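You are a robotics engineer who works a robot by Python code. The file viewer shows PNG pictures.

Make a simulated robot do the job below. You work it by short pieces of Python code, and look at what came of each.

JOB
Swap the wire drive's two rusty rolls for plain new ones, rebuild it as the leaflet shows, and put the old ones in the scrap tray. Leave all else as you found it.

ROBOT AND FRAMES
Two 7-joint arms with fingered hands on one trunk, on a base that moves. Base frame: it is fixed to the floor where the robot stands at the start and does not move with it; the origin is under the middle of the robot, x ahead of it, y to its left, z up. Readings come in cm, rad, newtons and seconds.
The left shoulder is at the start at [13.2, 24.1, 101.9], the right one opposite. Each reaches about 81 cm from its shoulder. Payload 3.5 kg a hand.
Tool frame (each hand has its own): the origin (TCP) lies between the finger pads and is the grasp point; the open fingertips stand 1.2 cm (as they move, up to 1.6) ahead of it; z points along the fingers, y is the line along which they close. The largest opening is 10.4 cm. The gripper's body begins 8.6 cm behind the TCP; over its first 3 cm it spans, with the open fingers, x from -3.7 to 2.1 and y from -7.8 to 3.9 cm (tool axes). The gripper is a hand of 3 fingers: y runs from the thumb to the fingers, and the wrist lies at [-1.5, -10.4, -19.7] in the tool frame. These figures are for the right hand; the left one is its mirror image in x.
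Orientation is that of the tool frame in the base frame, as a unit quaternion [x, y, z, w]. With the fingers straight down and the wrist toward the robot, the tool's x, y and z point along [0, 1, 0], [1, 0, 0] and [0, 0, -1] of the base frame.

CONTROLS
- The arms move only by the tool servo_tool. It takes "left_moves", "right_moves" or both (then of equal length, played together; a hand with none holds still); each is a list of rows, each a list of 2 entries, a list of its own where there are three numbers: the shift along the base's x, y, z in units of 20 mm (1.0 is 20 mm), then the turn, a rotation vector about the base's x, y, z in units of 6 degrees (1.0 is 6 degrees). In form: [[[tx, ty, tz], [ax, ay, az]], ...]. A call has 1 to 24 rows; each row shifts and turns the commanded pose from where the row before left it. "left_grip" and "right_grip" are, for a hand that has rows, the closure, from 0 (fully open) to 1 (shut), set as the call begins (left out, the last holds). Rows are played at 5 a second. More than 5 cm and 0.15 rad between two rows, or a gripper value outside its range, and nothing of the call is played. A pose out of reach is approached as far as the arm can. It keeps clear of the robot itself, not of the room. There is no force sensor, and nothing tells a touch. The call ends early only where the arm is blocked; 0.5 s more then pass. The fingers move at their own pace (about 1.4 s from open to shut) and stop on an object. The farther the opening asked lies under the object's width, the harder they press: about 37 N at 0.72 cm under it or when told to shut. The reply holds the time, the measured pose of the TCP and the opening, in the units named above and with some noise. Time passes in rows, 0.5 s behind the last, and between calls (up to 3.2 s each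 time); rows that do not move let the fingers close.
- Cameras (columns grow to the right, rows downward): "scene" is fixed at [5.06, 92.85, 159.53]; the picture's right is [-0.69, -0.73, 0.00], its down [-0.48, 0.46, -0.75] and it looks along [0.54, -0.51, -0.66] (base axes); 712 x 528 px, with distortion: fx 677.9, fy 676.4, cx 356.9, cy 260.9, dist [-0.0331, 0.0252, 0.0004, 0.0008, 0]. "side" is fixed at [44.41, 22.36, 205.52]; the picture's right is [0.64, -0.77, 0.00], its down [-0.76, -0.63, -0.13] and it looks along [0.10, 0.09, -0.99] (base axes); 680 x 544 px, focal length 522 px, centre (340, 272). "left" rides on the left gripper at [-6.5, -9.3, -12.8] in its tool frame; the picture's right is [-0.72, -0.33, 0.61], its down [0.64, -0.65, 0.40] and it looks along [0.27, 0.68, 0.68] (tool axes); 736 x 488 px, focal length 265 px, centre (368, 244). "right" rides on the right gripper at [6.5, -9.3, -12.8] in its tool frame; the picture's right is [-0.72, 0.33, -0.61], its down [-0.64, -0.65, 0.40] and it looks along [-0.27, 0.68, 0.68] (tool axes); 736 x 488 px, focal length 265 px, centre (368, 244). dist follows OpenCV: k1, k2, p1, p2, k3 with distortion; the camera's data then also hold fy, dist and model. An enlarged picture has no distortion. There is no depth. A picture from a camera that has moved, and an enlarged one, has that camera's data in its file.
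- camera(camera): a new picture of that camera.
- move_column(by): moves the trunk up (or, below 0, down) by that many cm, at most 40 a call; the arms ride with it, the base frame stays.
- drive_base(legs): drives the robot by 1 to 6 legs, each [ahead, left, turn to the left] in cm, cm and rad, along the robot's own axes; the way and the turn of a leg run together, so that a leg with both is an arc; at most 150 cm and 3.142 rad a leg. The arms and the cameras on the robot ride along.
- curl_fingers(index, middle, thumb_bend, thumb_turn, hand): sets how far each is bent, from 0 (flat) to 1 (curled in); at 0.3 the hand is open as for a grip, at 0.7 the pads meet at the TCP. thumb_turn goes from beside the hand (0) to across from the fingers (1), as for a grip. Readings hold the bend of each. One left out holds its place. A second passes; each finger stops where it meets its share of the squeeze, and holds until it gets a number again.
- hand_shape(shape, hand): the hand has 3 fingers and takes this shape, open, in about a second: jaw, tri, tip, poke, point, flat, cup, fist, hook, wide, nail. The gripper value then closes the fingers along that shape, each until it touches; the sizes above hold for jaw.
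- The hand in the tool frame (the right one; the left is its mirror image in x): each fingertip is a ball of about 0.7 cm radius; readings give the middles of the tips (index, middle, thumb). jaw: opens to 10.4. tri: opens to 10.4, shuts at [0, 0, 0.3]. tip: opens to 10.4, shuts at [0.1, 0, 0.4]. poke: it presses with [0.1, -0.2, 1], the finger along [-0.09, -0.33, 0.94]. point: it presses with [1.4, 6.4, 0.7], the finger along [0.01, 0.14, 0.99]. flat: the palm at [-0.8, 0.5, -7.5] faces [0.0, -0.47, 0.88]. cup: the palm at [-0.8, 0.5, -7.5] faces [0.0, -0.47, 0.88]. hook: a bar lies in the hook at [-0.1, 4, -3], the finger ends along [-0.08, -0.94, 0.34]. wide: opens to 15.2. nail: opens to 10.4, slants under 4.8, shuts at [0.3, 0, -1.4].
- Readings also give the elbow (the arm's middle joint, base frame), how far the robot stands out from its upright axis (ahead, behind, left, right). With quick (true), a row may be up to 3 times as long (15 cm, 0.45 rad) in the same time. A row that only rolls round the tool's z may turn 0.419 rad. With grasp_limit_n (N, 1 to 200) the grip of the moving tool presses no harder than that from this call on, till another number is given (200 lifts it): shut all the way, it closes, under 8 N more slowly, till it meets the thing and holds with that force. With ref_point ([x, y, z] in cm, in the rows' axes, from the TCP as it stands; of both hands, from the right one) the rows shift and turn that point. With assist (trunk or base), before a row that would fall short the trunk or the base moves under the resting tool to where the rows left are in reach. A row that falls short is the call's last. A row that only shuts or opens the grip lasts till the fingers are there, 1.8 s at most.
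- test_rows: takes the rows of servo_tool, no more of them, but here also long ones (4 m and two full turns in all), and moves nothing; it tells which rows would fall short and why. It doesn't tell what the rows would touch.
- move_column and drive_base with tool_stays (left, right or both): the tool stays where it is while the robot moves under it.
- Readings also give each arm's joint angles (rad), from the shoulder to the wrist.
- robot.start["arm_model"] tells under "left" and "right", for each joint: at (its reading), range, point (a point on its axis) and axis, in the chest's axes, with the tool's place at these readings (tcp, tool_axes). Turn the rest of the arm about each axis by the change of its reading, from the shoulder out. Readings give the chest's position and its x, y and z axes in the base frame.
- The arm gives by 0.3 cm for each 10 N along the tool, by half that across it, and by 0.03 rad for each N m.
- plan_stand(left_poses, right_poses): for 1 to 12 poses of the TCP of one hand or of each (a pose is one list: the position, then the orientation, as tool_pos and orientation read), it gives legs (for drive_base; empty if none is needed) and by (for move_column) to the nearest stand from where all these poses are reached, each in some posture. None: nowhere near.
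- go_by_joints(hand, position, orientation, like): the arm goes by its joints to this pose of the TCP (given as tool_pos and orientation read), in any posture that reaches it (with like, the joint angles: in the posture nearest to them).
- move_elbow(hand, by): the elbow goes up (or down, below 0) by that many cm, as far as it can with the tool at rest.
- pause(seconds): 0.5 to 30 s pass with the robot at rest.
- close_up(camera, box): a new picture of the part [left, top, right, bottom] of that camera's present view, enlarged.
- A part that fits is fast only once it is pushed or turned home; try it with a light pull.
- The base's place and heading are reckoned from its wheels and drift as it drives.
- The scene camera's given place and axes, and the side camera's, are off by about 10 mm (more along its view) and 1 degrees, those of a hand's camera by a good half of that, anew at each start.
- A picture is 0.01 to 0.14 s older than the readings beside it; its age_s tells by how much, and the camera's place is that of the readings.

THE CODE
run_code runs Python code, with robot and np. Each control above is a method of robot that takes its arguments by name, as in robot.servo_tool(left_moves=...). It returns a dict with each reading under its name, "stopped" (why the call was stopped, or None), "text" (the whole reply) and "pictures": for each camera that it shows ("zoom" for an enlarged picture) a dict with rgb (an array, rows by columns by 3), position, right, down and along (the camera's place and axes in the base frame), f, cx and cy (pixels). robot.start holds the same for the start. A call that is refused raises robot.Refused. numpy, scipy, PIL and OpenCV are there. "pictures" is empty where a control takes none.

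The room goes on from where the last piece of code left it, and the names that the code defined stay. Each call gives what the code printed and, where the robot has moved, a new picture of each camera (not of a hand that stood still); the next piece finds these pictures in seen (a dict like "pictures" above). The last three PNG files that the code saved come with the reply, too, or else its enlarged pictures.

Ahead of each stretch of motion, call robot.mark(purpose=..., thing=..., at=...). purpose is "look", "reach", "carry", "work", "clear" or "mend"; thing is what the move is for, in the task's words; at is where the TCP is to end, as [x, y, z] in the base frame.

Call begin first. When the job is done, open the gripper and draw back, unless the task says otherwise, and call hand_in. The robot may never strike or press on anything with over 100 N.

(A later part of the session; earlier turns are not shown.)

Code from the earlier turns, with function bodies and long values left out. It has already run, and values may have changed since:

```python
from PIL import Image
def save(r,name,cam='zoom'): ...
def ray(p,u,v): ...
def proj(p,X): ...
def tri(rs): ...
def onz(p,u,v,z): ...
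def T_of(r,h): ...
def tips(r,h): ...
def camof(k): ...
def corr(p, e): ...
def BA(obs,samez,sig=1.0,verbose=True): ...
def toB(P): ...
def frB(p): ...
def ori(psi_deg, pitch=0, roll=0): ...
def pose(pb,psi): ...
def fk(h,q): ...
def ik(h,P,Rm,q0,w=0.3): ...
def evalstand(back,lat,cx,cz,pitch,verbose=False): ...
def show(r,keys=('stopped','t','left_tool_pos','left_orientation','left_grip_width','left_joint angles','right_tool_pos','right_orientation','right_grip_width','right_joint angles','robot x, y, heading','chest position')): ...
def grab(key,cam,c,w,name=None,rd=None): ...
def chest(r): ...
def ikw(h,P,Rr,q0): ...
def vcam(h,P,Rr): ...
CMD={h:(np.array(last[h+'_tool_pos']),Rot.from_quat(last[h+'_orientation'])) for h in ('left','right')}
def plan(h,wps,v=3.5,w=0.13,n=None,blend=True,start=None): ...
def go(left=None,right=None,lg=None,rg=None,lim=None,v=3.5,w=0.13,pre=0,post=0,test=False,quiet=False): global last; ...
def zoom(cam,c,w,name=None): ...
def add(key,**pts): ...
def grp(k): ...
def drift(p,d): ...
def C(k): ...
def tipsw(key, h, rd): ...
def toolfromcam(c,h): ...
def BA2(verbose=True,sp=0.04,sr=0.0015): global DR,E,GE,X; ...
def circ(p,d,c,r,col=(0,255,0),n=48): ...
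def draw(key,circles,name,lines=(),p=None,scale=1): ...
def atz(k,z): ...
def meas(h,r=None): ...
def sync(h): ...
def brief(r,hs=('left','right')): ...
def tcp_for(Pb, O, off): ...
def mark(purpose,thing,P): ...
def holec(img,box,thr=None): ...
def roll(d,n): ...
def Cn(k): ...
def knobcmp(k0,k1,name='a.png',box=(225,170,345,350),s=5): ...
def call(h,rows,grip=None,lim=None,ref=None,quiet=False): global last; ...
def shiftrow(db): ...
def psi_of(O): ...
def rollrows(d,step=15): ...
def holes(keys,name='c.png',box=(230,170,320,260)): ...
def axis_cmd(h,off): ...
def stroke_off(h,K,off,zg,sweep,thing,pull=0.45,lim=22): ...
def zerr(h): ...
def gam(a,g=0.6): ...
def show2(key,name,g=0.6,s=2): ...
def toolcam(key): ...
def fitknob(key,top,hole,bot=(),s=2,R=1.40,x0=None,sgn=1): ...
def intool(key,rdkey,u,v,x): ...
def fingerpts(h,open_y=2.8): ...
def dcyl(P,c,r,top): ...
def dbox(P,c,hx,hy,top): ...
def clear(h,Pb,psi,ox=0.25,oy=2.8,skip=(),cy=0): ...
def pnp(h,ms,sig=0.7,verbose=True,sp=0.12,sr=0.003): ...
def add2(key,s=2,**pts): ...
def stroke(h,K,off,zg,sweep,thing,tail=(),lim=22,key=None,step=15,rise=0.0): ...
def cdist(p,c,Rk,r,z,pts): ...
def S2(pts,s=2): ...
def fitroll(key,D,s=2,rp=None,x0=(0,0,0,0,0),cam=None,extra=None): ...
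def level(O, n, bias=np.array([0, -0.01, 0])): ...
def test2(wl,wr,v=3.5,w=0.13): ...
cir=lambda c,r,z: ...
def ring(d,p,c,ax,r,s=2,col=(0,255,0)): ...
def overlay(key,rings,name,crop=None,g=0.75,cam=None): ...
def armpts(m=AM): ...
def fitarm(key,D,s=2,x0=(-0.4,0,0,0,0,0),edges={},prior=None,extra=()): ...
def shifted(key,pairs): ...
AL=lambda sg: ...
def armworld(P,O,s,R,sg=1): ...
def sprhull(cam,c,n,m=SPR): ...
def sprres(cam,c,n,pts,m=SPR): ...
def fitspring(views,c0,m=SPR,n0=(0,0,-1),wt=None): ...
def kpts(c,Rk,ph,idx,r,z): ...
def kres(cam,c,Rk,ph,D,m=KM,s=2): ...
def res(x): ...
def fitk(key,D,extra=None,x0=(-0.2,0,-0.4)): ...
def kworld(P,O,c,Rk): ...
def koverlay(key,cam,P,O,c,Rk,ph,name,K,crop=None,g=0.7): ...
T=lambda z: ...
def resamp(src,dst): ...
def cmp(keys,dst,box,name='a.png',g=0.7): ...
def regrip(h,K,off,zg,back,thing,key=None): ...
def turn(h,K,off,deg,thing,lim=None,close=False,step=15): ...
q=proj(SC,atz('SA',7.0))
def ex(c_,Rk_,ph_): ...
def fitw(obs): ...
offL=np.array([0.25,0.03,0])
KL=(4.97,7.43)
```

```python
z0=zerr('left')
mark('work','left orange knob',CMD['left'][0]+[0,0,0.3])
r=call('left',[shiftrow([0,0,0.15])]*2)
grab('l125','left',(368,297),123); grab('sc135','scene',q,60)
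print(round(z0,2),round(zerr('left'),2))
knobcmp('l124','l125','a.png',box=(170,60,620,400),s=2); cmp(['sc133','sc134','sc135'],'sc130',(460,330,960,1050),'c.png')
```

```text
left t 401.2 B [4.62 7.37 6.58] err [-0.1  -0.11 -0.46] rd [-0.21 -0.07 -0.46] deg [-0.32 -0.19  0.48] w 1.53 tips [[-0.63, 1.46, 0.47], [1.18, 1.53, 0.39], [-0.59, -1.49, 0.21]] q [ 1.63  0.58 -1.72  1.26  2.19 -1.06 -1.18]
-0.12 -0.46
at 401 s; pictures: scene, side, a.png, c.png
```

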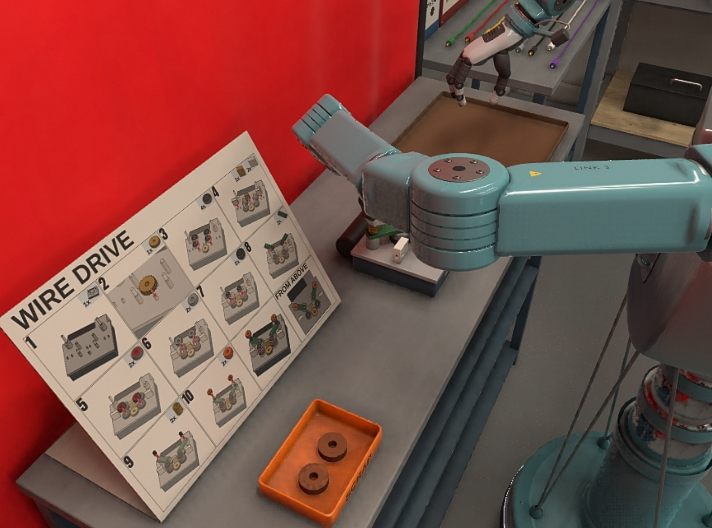

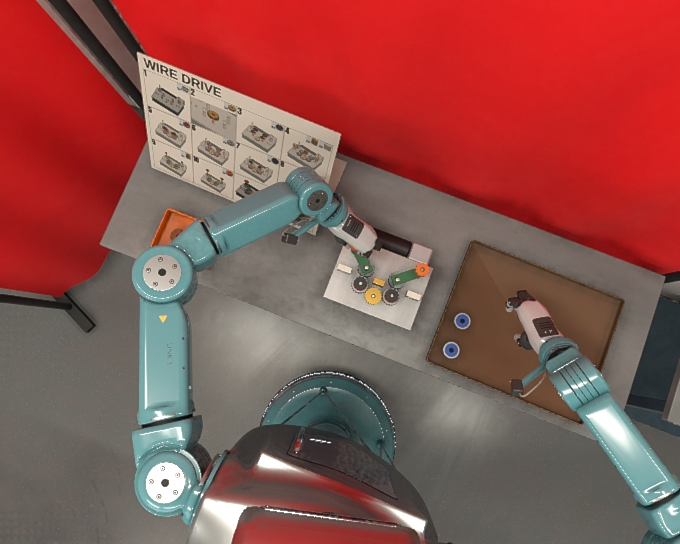

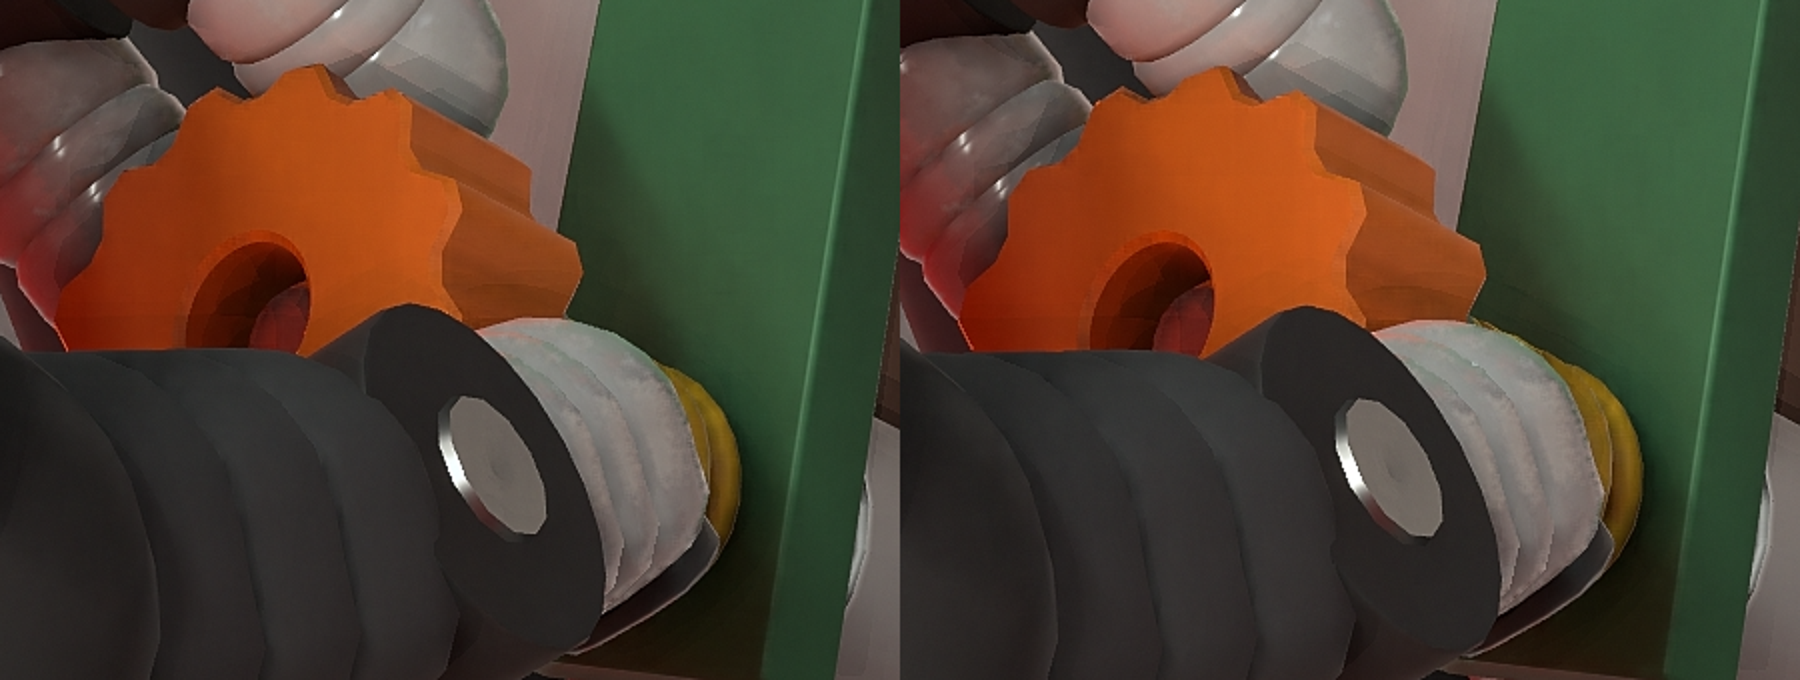

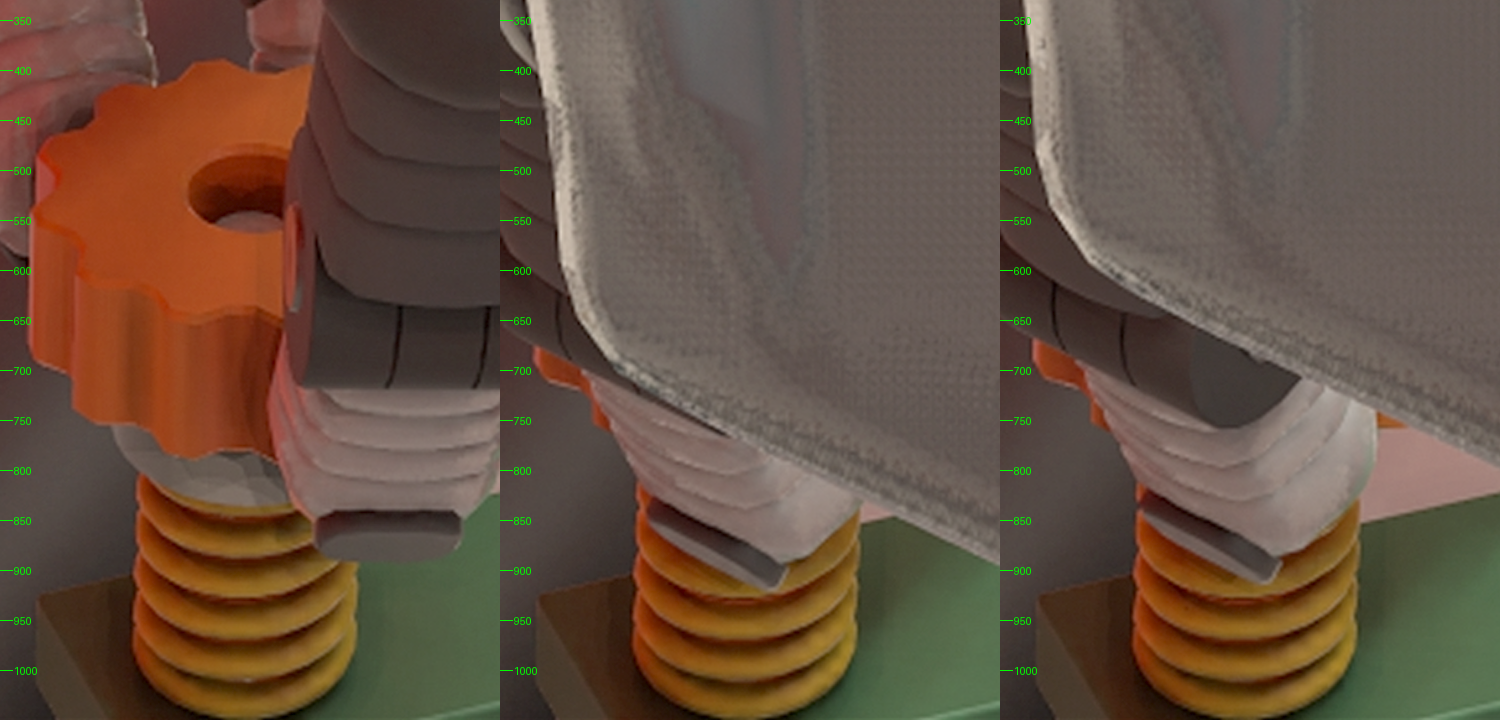

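```python
Pl,Ol=CMD['left']
wl=[(Pl+[0,0,3.4],Ol,2.0),(frB([-2,12,12]),ori(-55),3.5),(frB([-7,25,11]),ori(-20),4.0)]
rows,_=plan('left',wl,3.5,0.13); tr=robot.test_rows(left_moves=rows); print(len(rows),tr['text'])
if 'every row is in reach' in tr['text']:
    mark('clear','left orange knob',frB([-7,25,11]))
    go(left=wl,lg=0.55,pre=3)
```

```text
12 every row is in reach
left fingertips at the last pose, as now bent (base frame): [[47.8, 44.1, 99.9], [48.0, 46.0, 99.9], [44.9, 44.4, 100.1]]
left t 405.8 B [-7.03 24.9  10.86] err [-0.03 -0.1  -0.14] rd [-0.25 -0.14 -0.33] deg [ 0.13 -0.27  0.09] w 4.77 tips [[-0.66, 2.98, 0.35], [1.09, 2.96, 0.38], [-0.02, -3.3, 0.28]] q [ 2.    1.47 -2.04  2.31  1.12 -0.89  0.65]
at 406 s; pictures: scene, left, side
```

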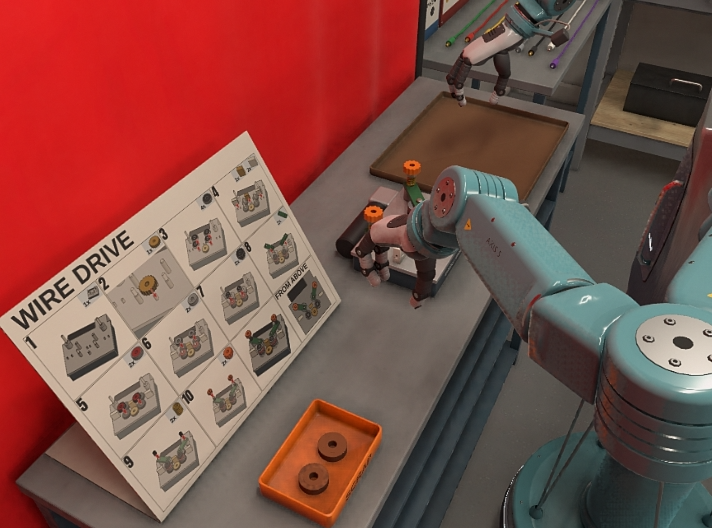

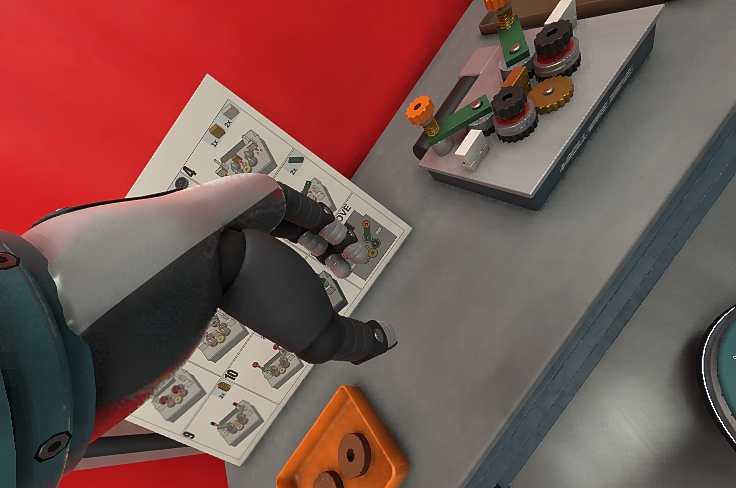

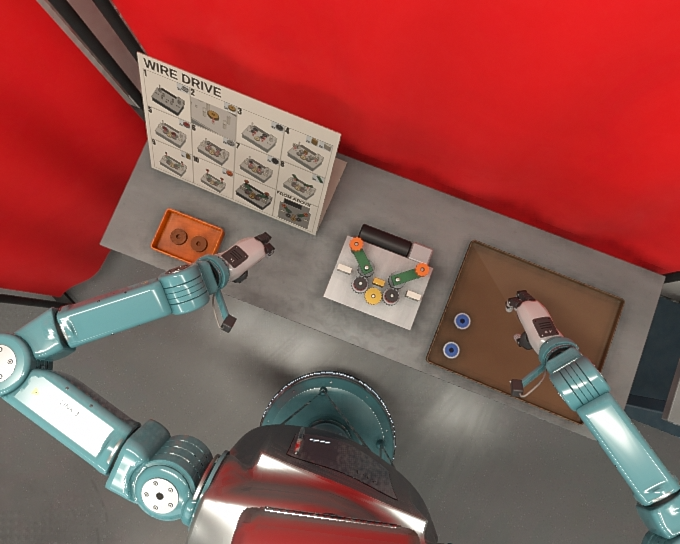

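```python
grab('l126','left',(520,100),270); show2('l126','a.png',0.7)
grab('r137','right',(180,85),250); show2('r137','b.png',0.7)
grab('sd_end','side',(380,275),130); show2('sd_end','c.png',0.8)
```

```text
at 406 s; pictures: a.png, b.png, c.png
```

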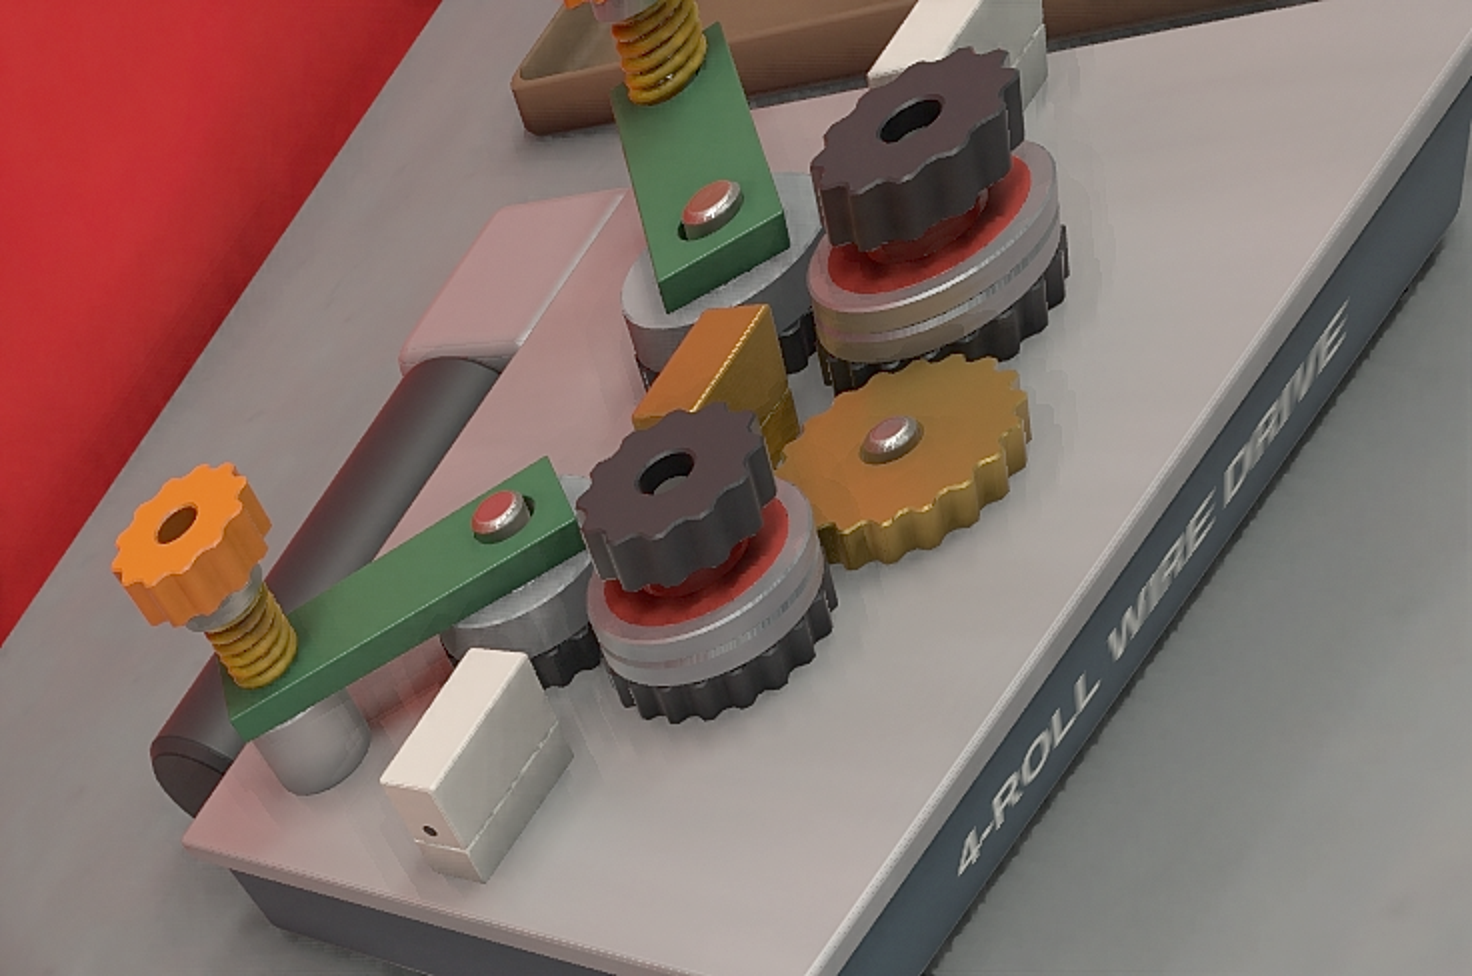

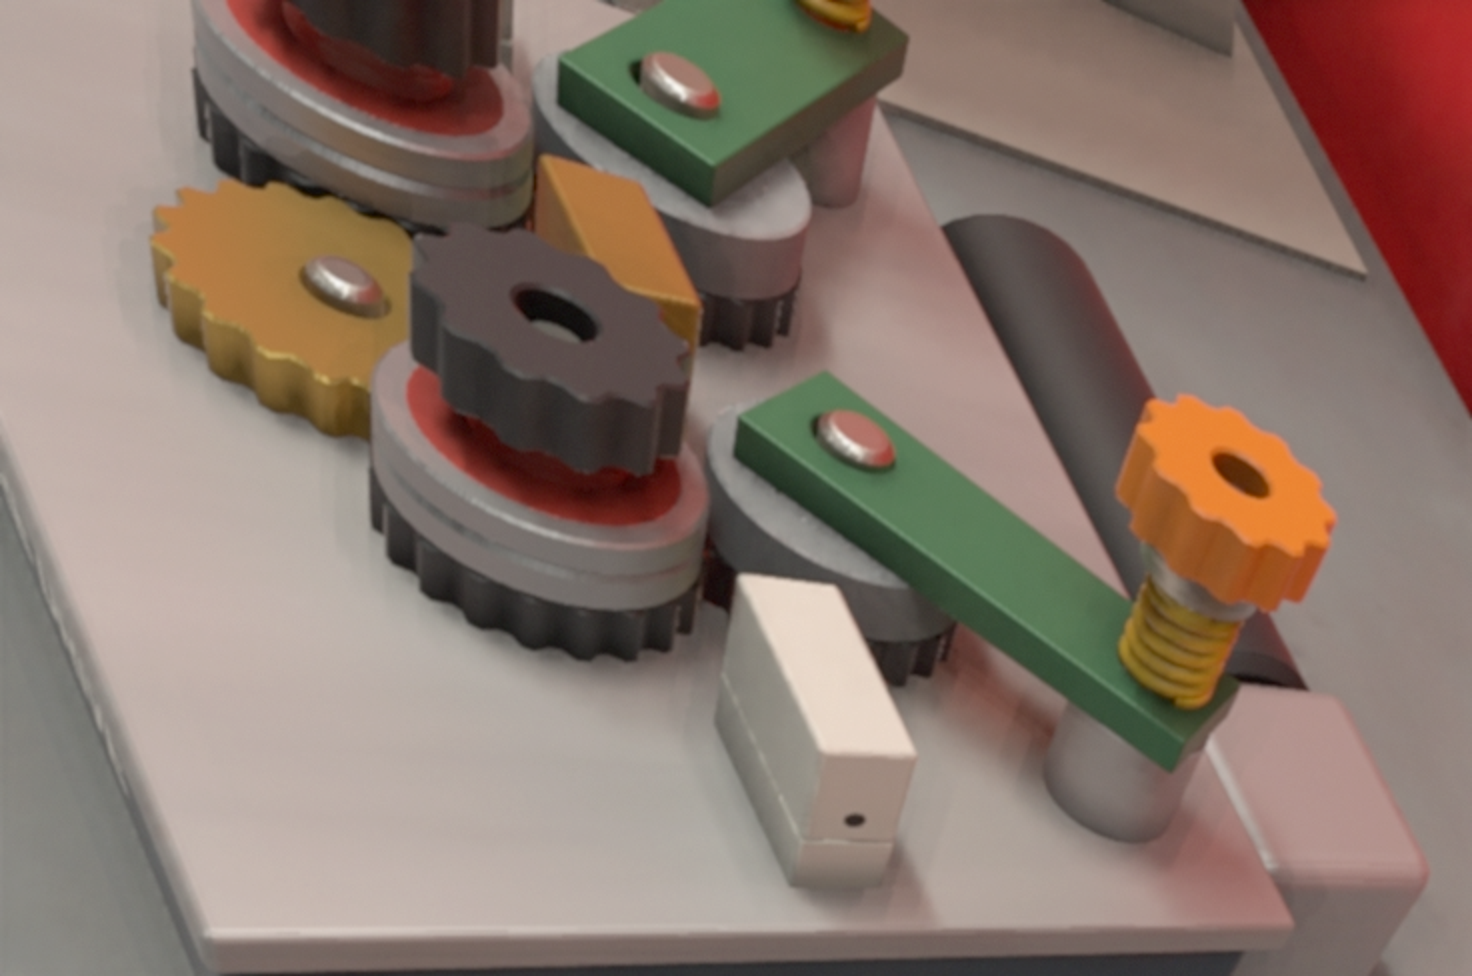

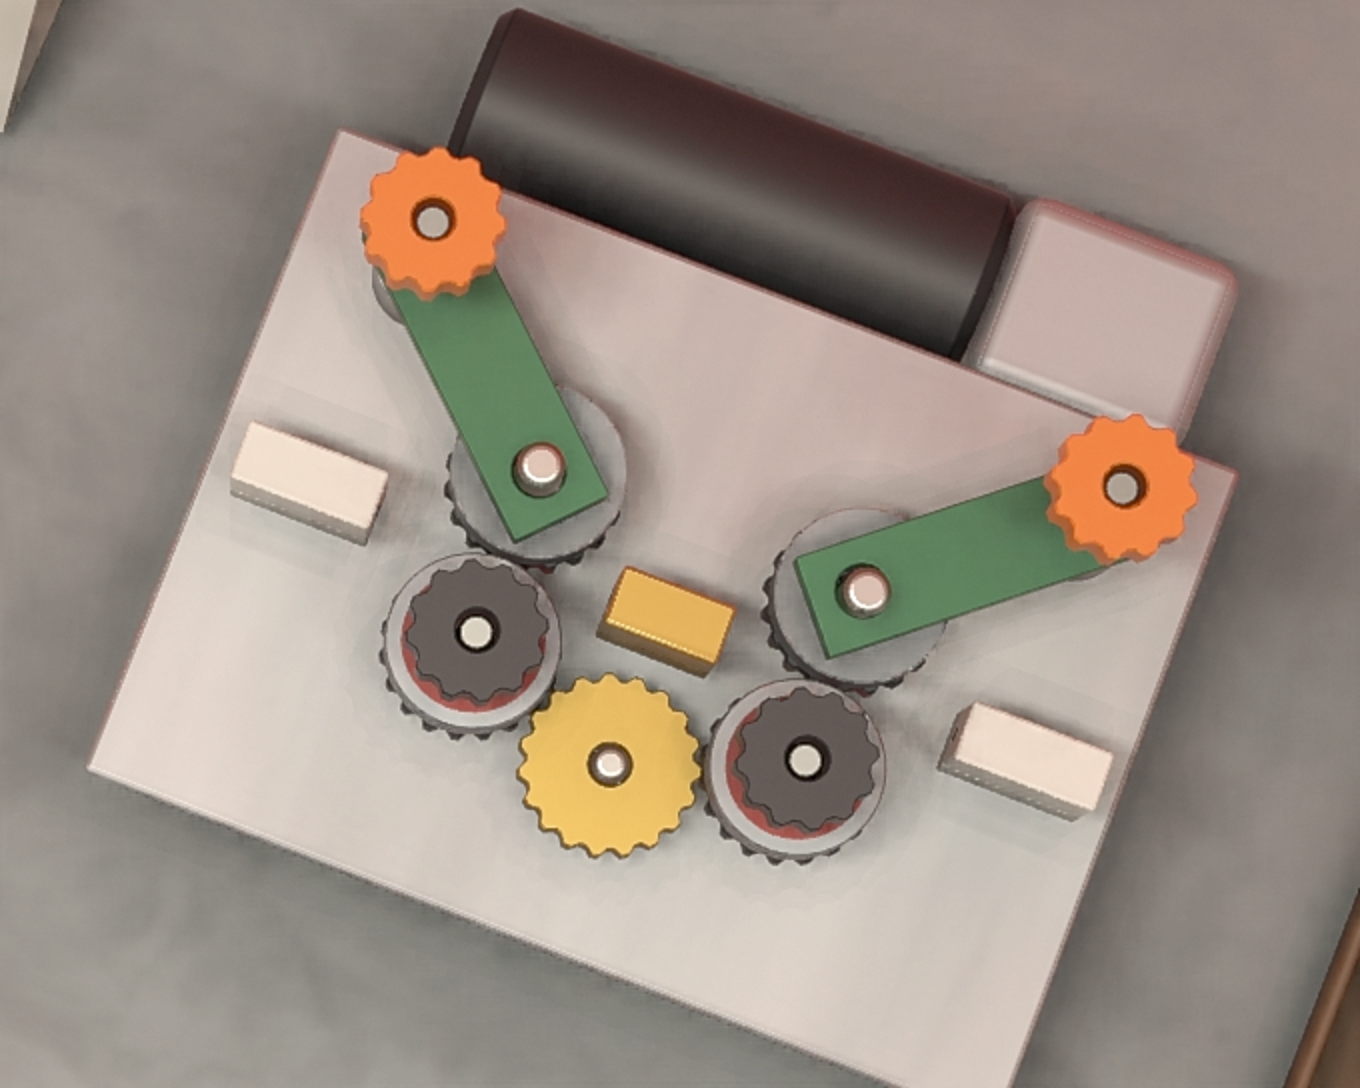

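```python
s0=robot.start['pictures']; 
sc=robot.camera(camera='scene')['pictures']['scene']['rgb']; sd=robot.camera(camera='side')['pictures']['side']['rgb']
a=np.hstack([s0['scene']['rgb'],sc]); b=np.hstack([s0['side']['rgb'],sd]); W=max(a.shape[1],b.shape[1])
b=np.pad(b,((0,0),(0,W-b.shape[1]),(0,0))); Image.fromarray(np.vstack([a,b])).save('a.png')
grab('sd_leaf','side',(250,160),220); show2('sd_leaf','b.png',0.9)
grab('sc136','scene',(393,195),110); cmp(['sc1','sc136'],'sc136',(300,0,1100,1050),'c.png')
```

```text
at 406 s; pictures: a.png, b.png, c.png
```

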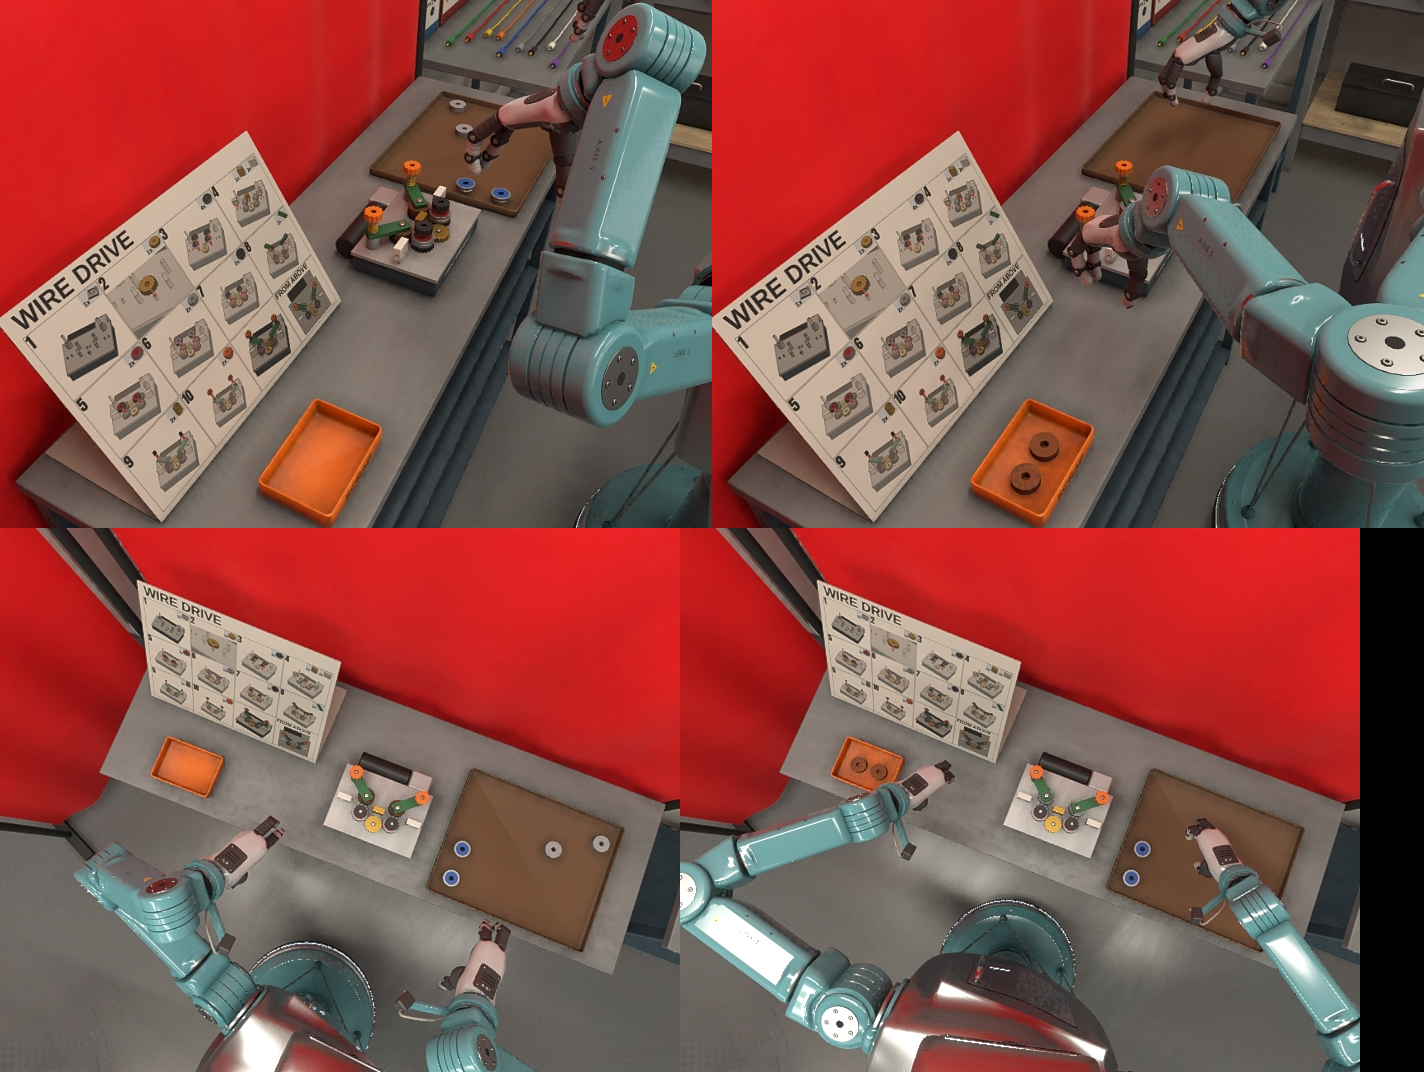

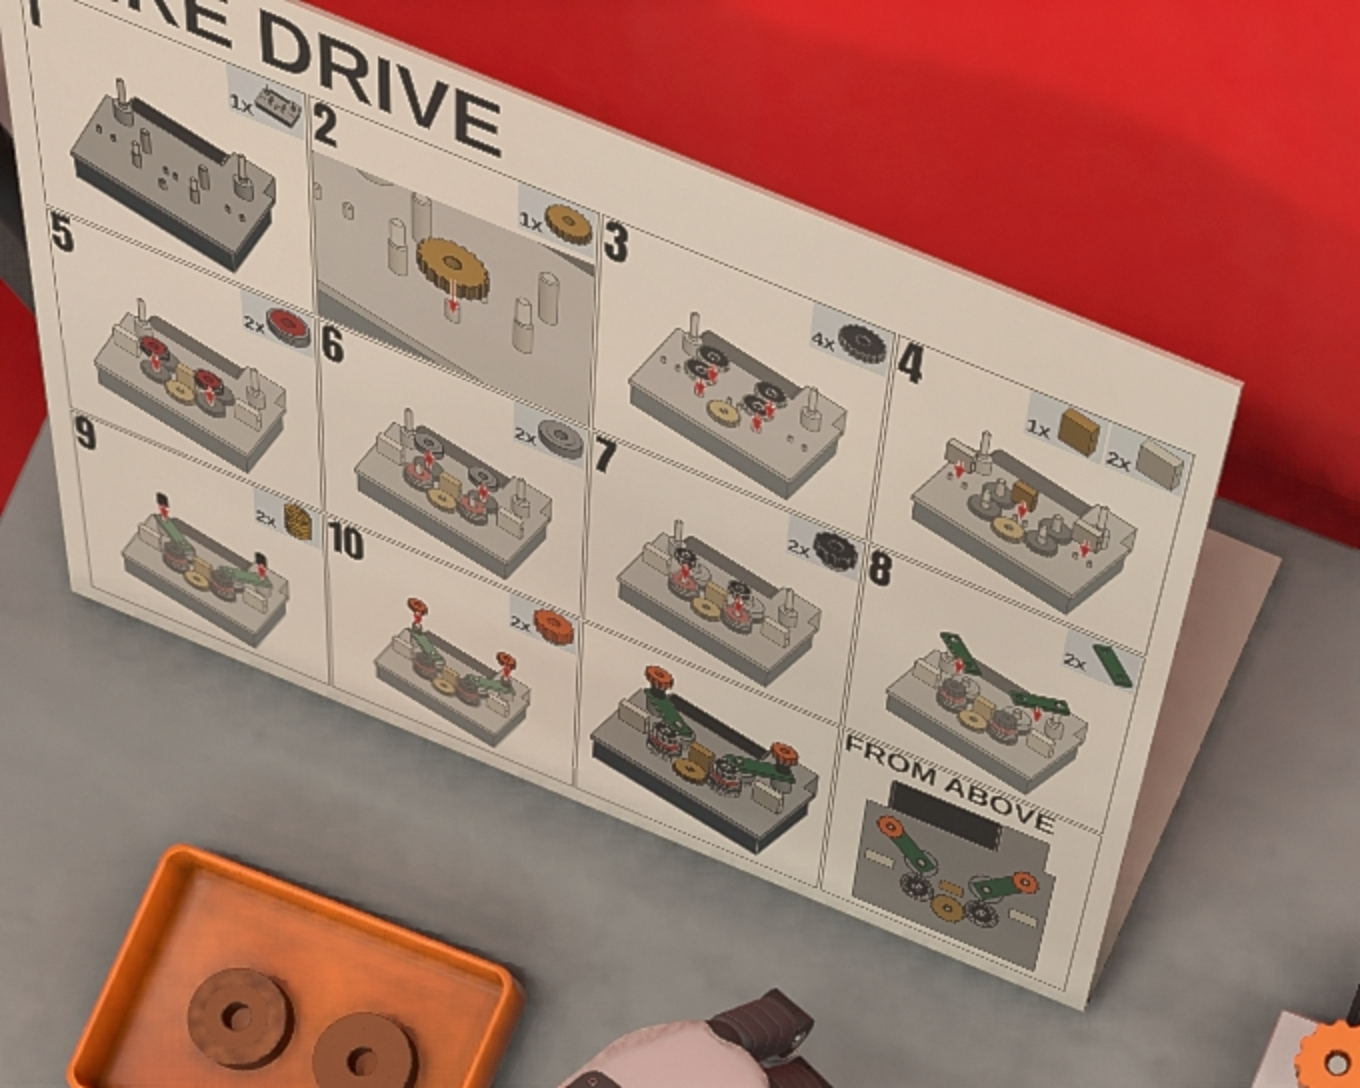

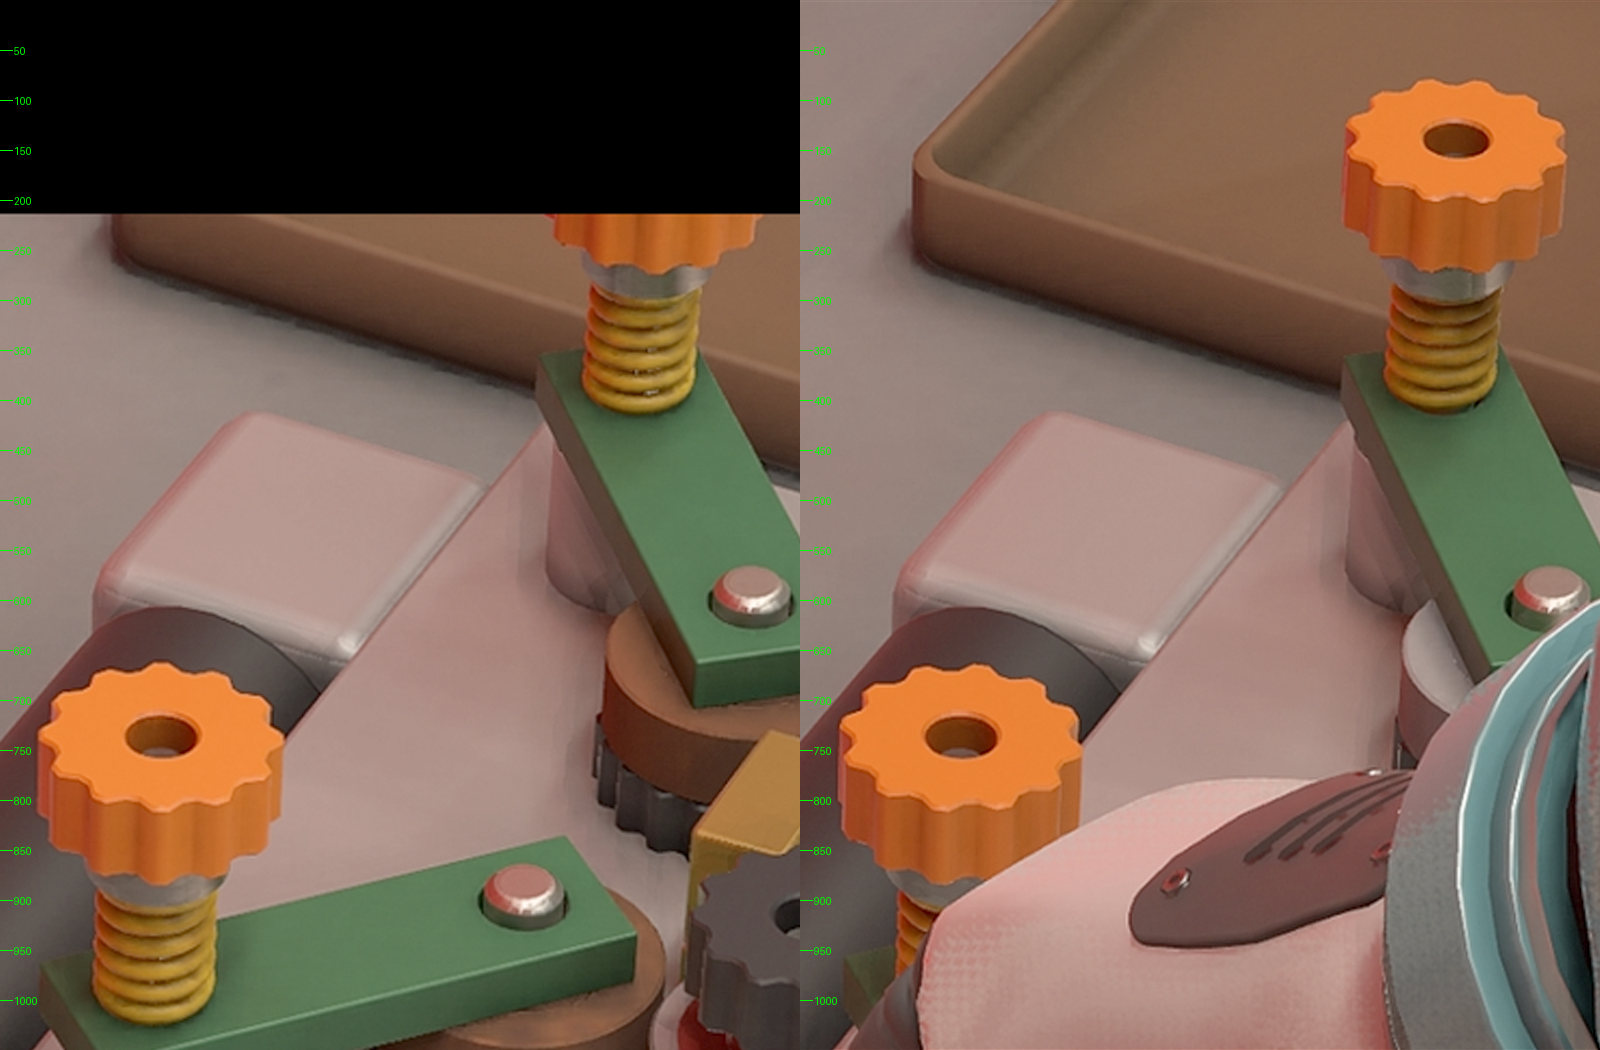

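Request:
hand_in()

```text
Handed in.
```

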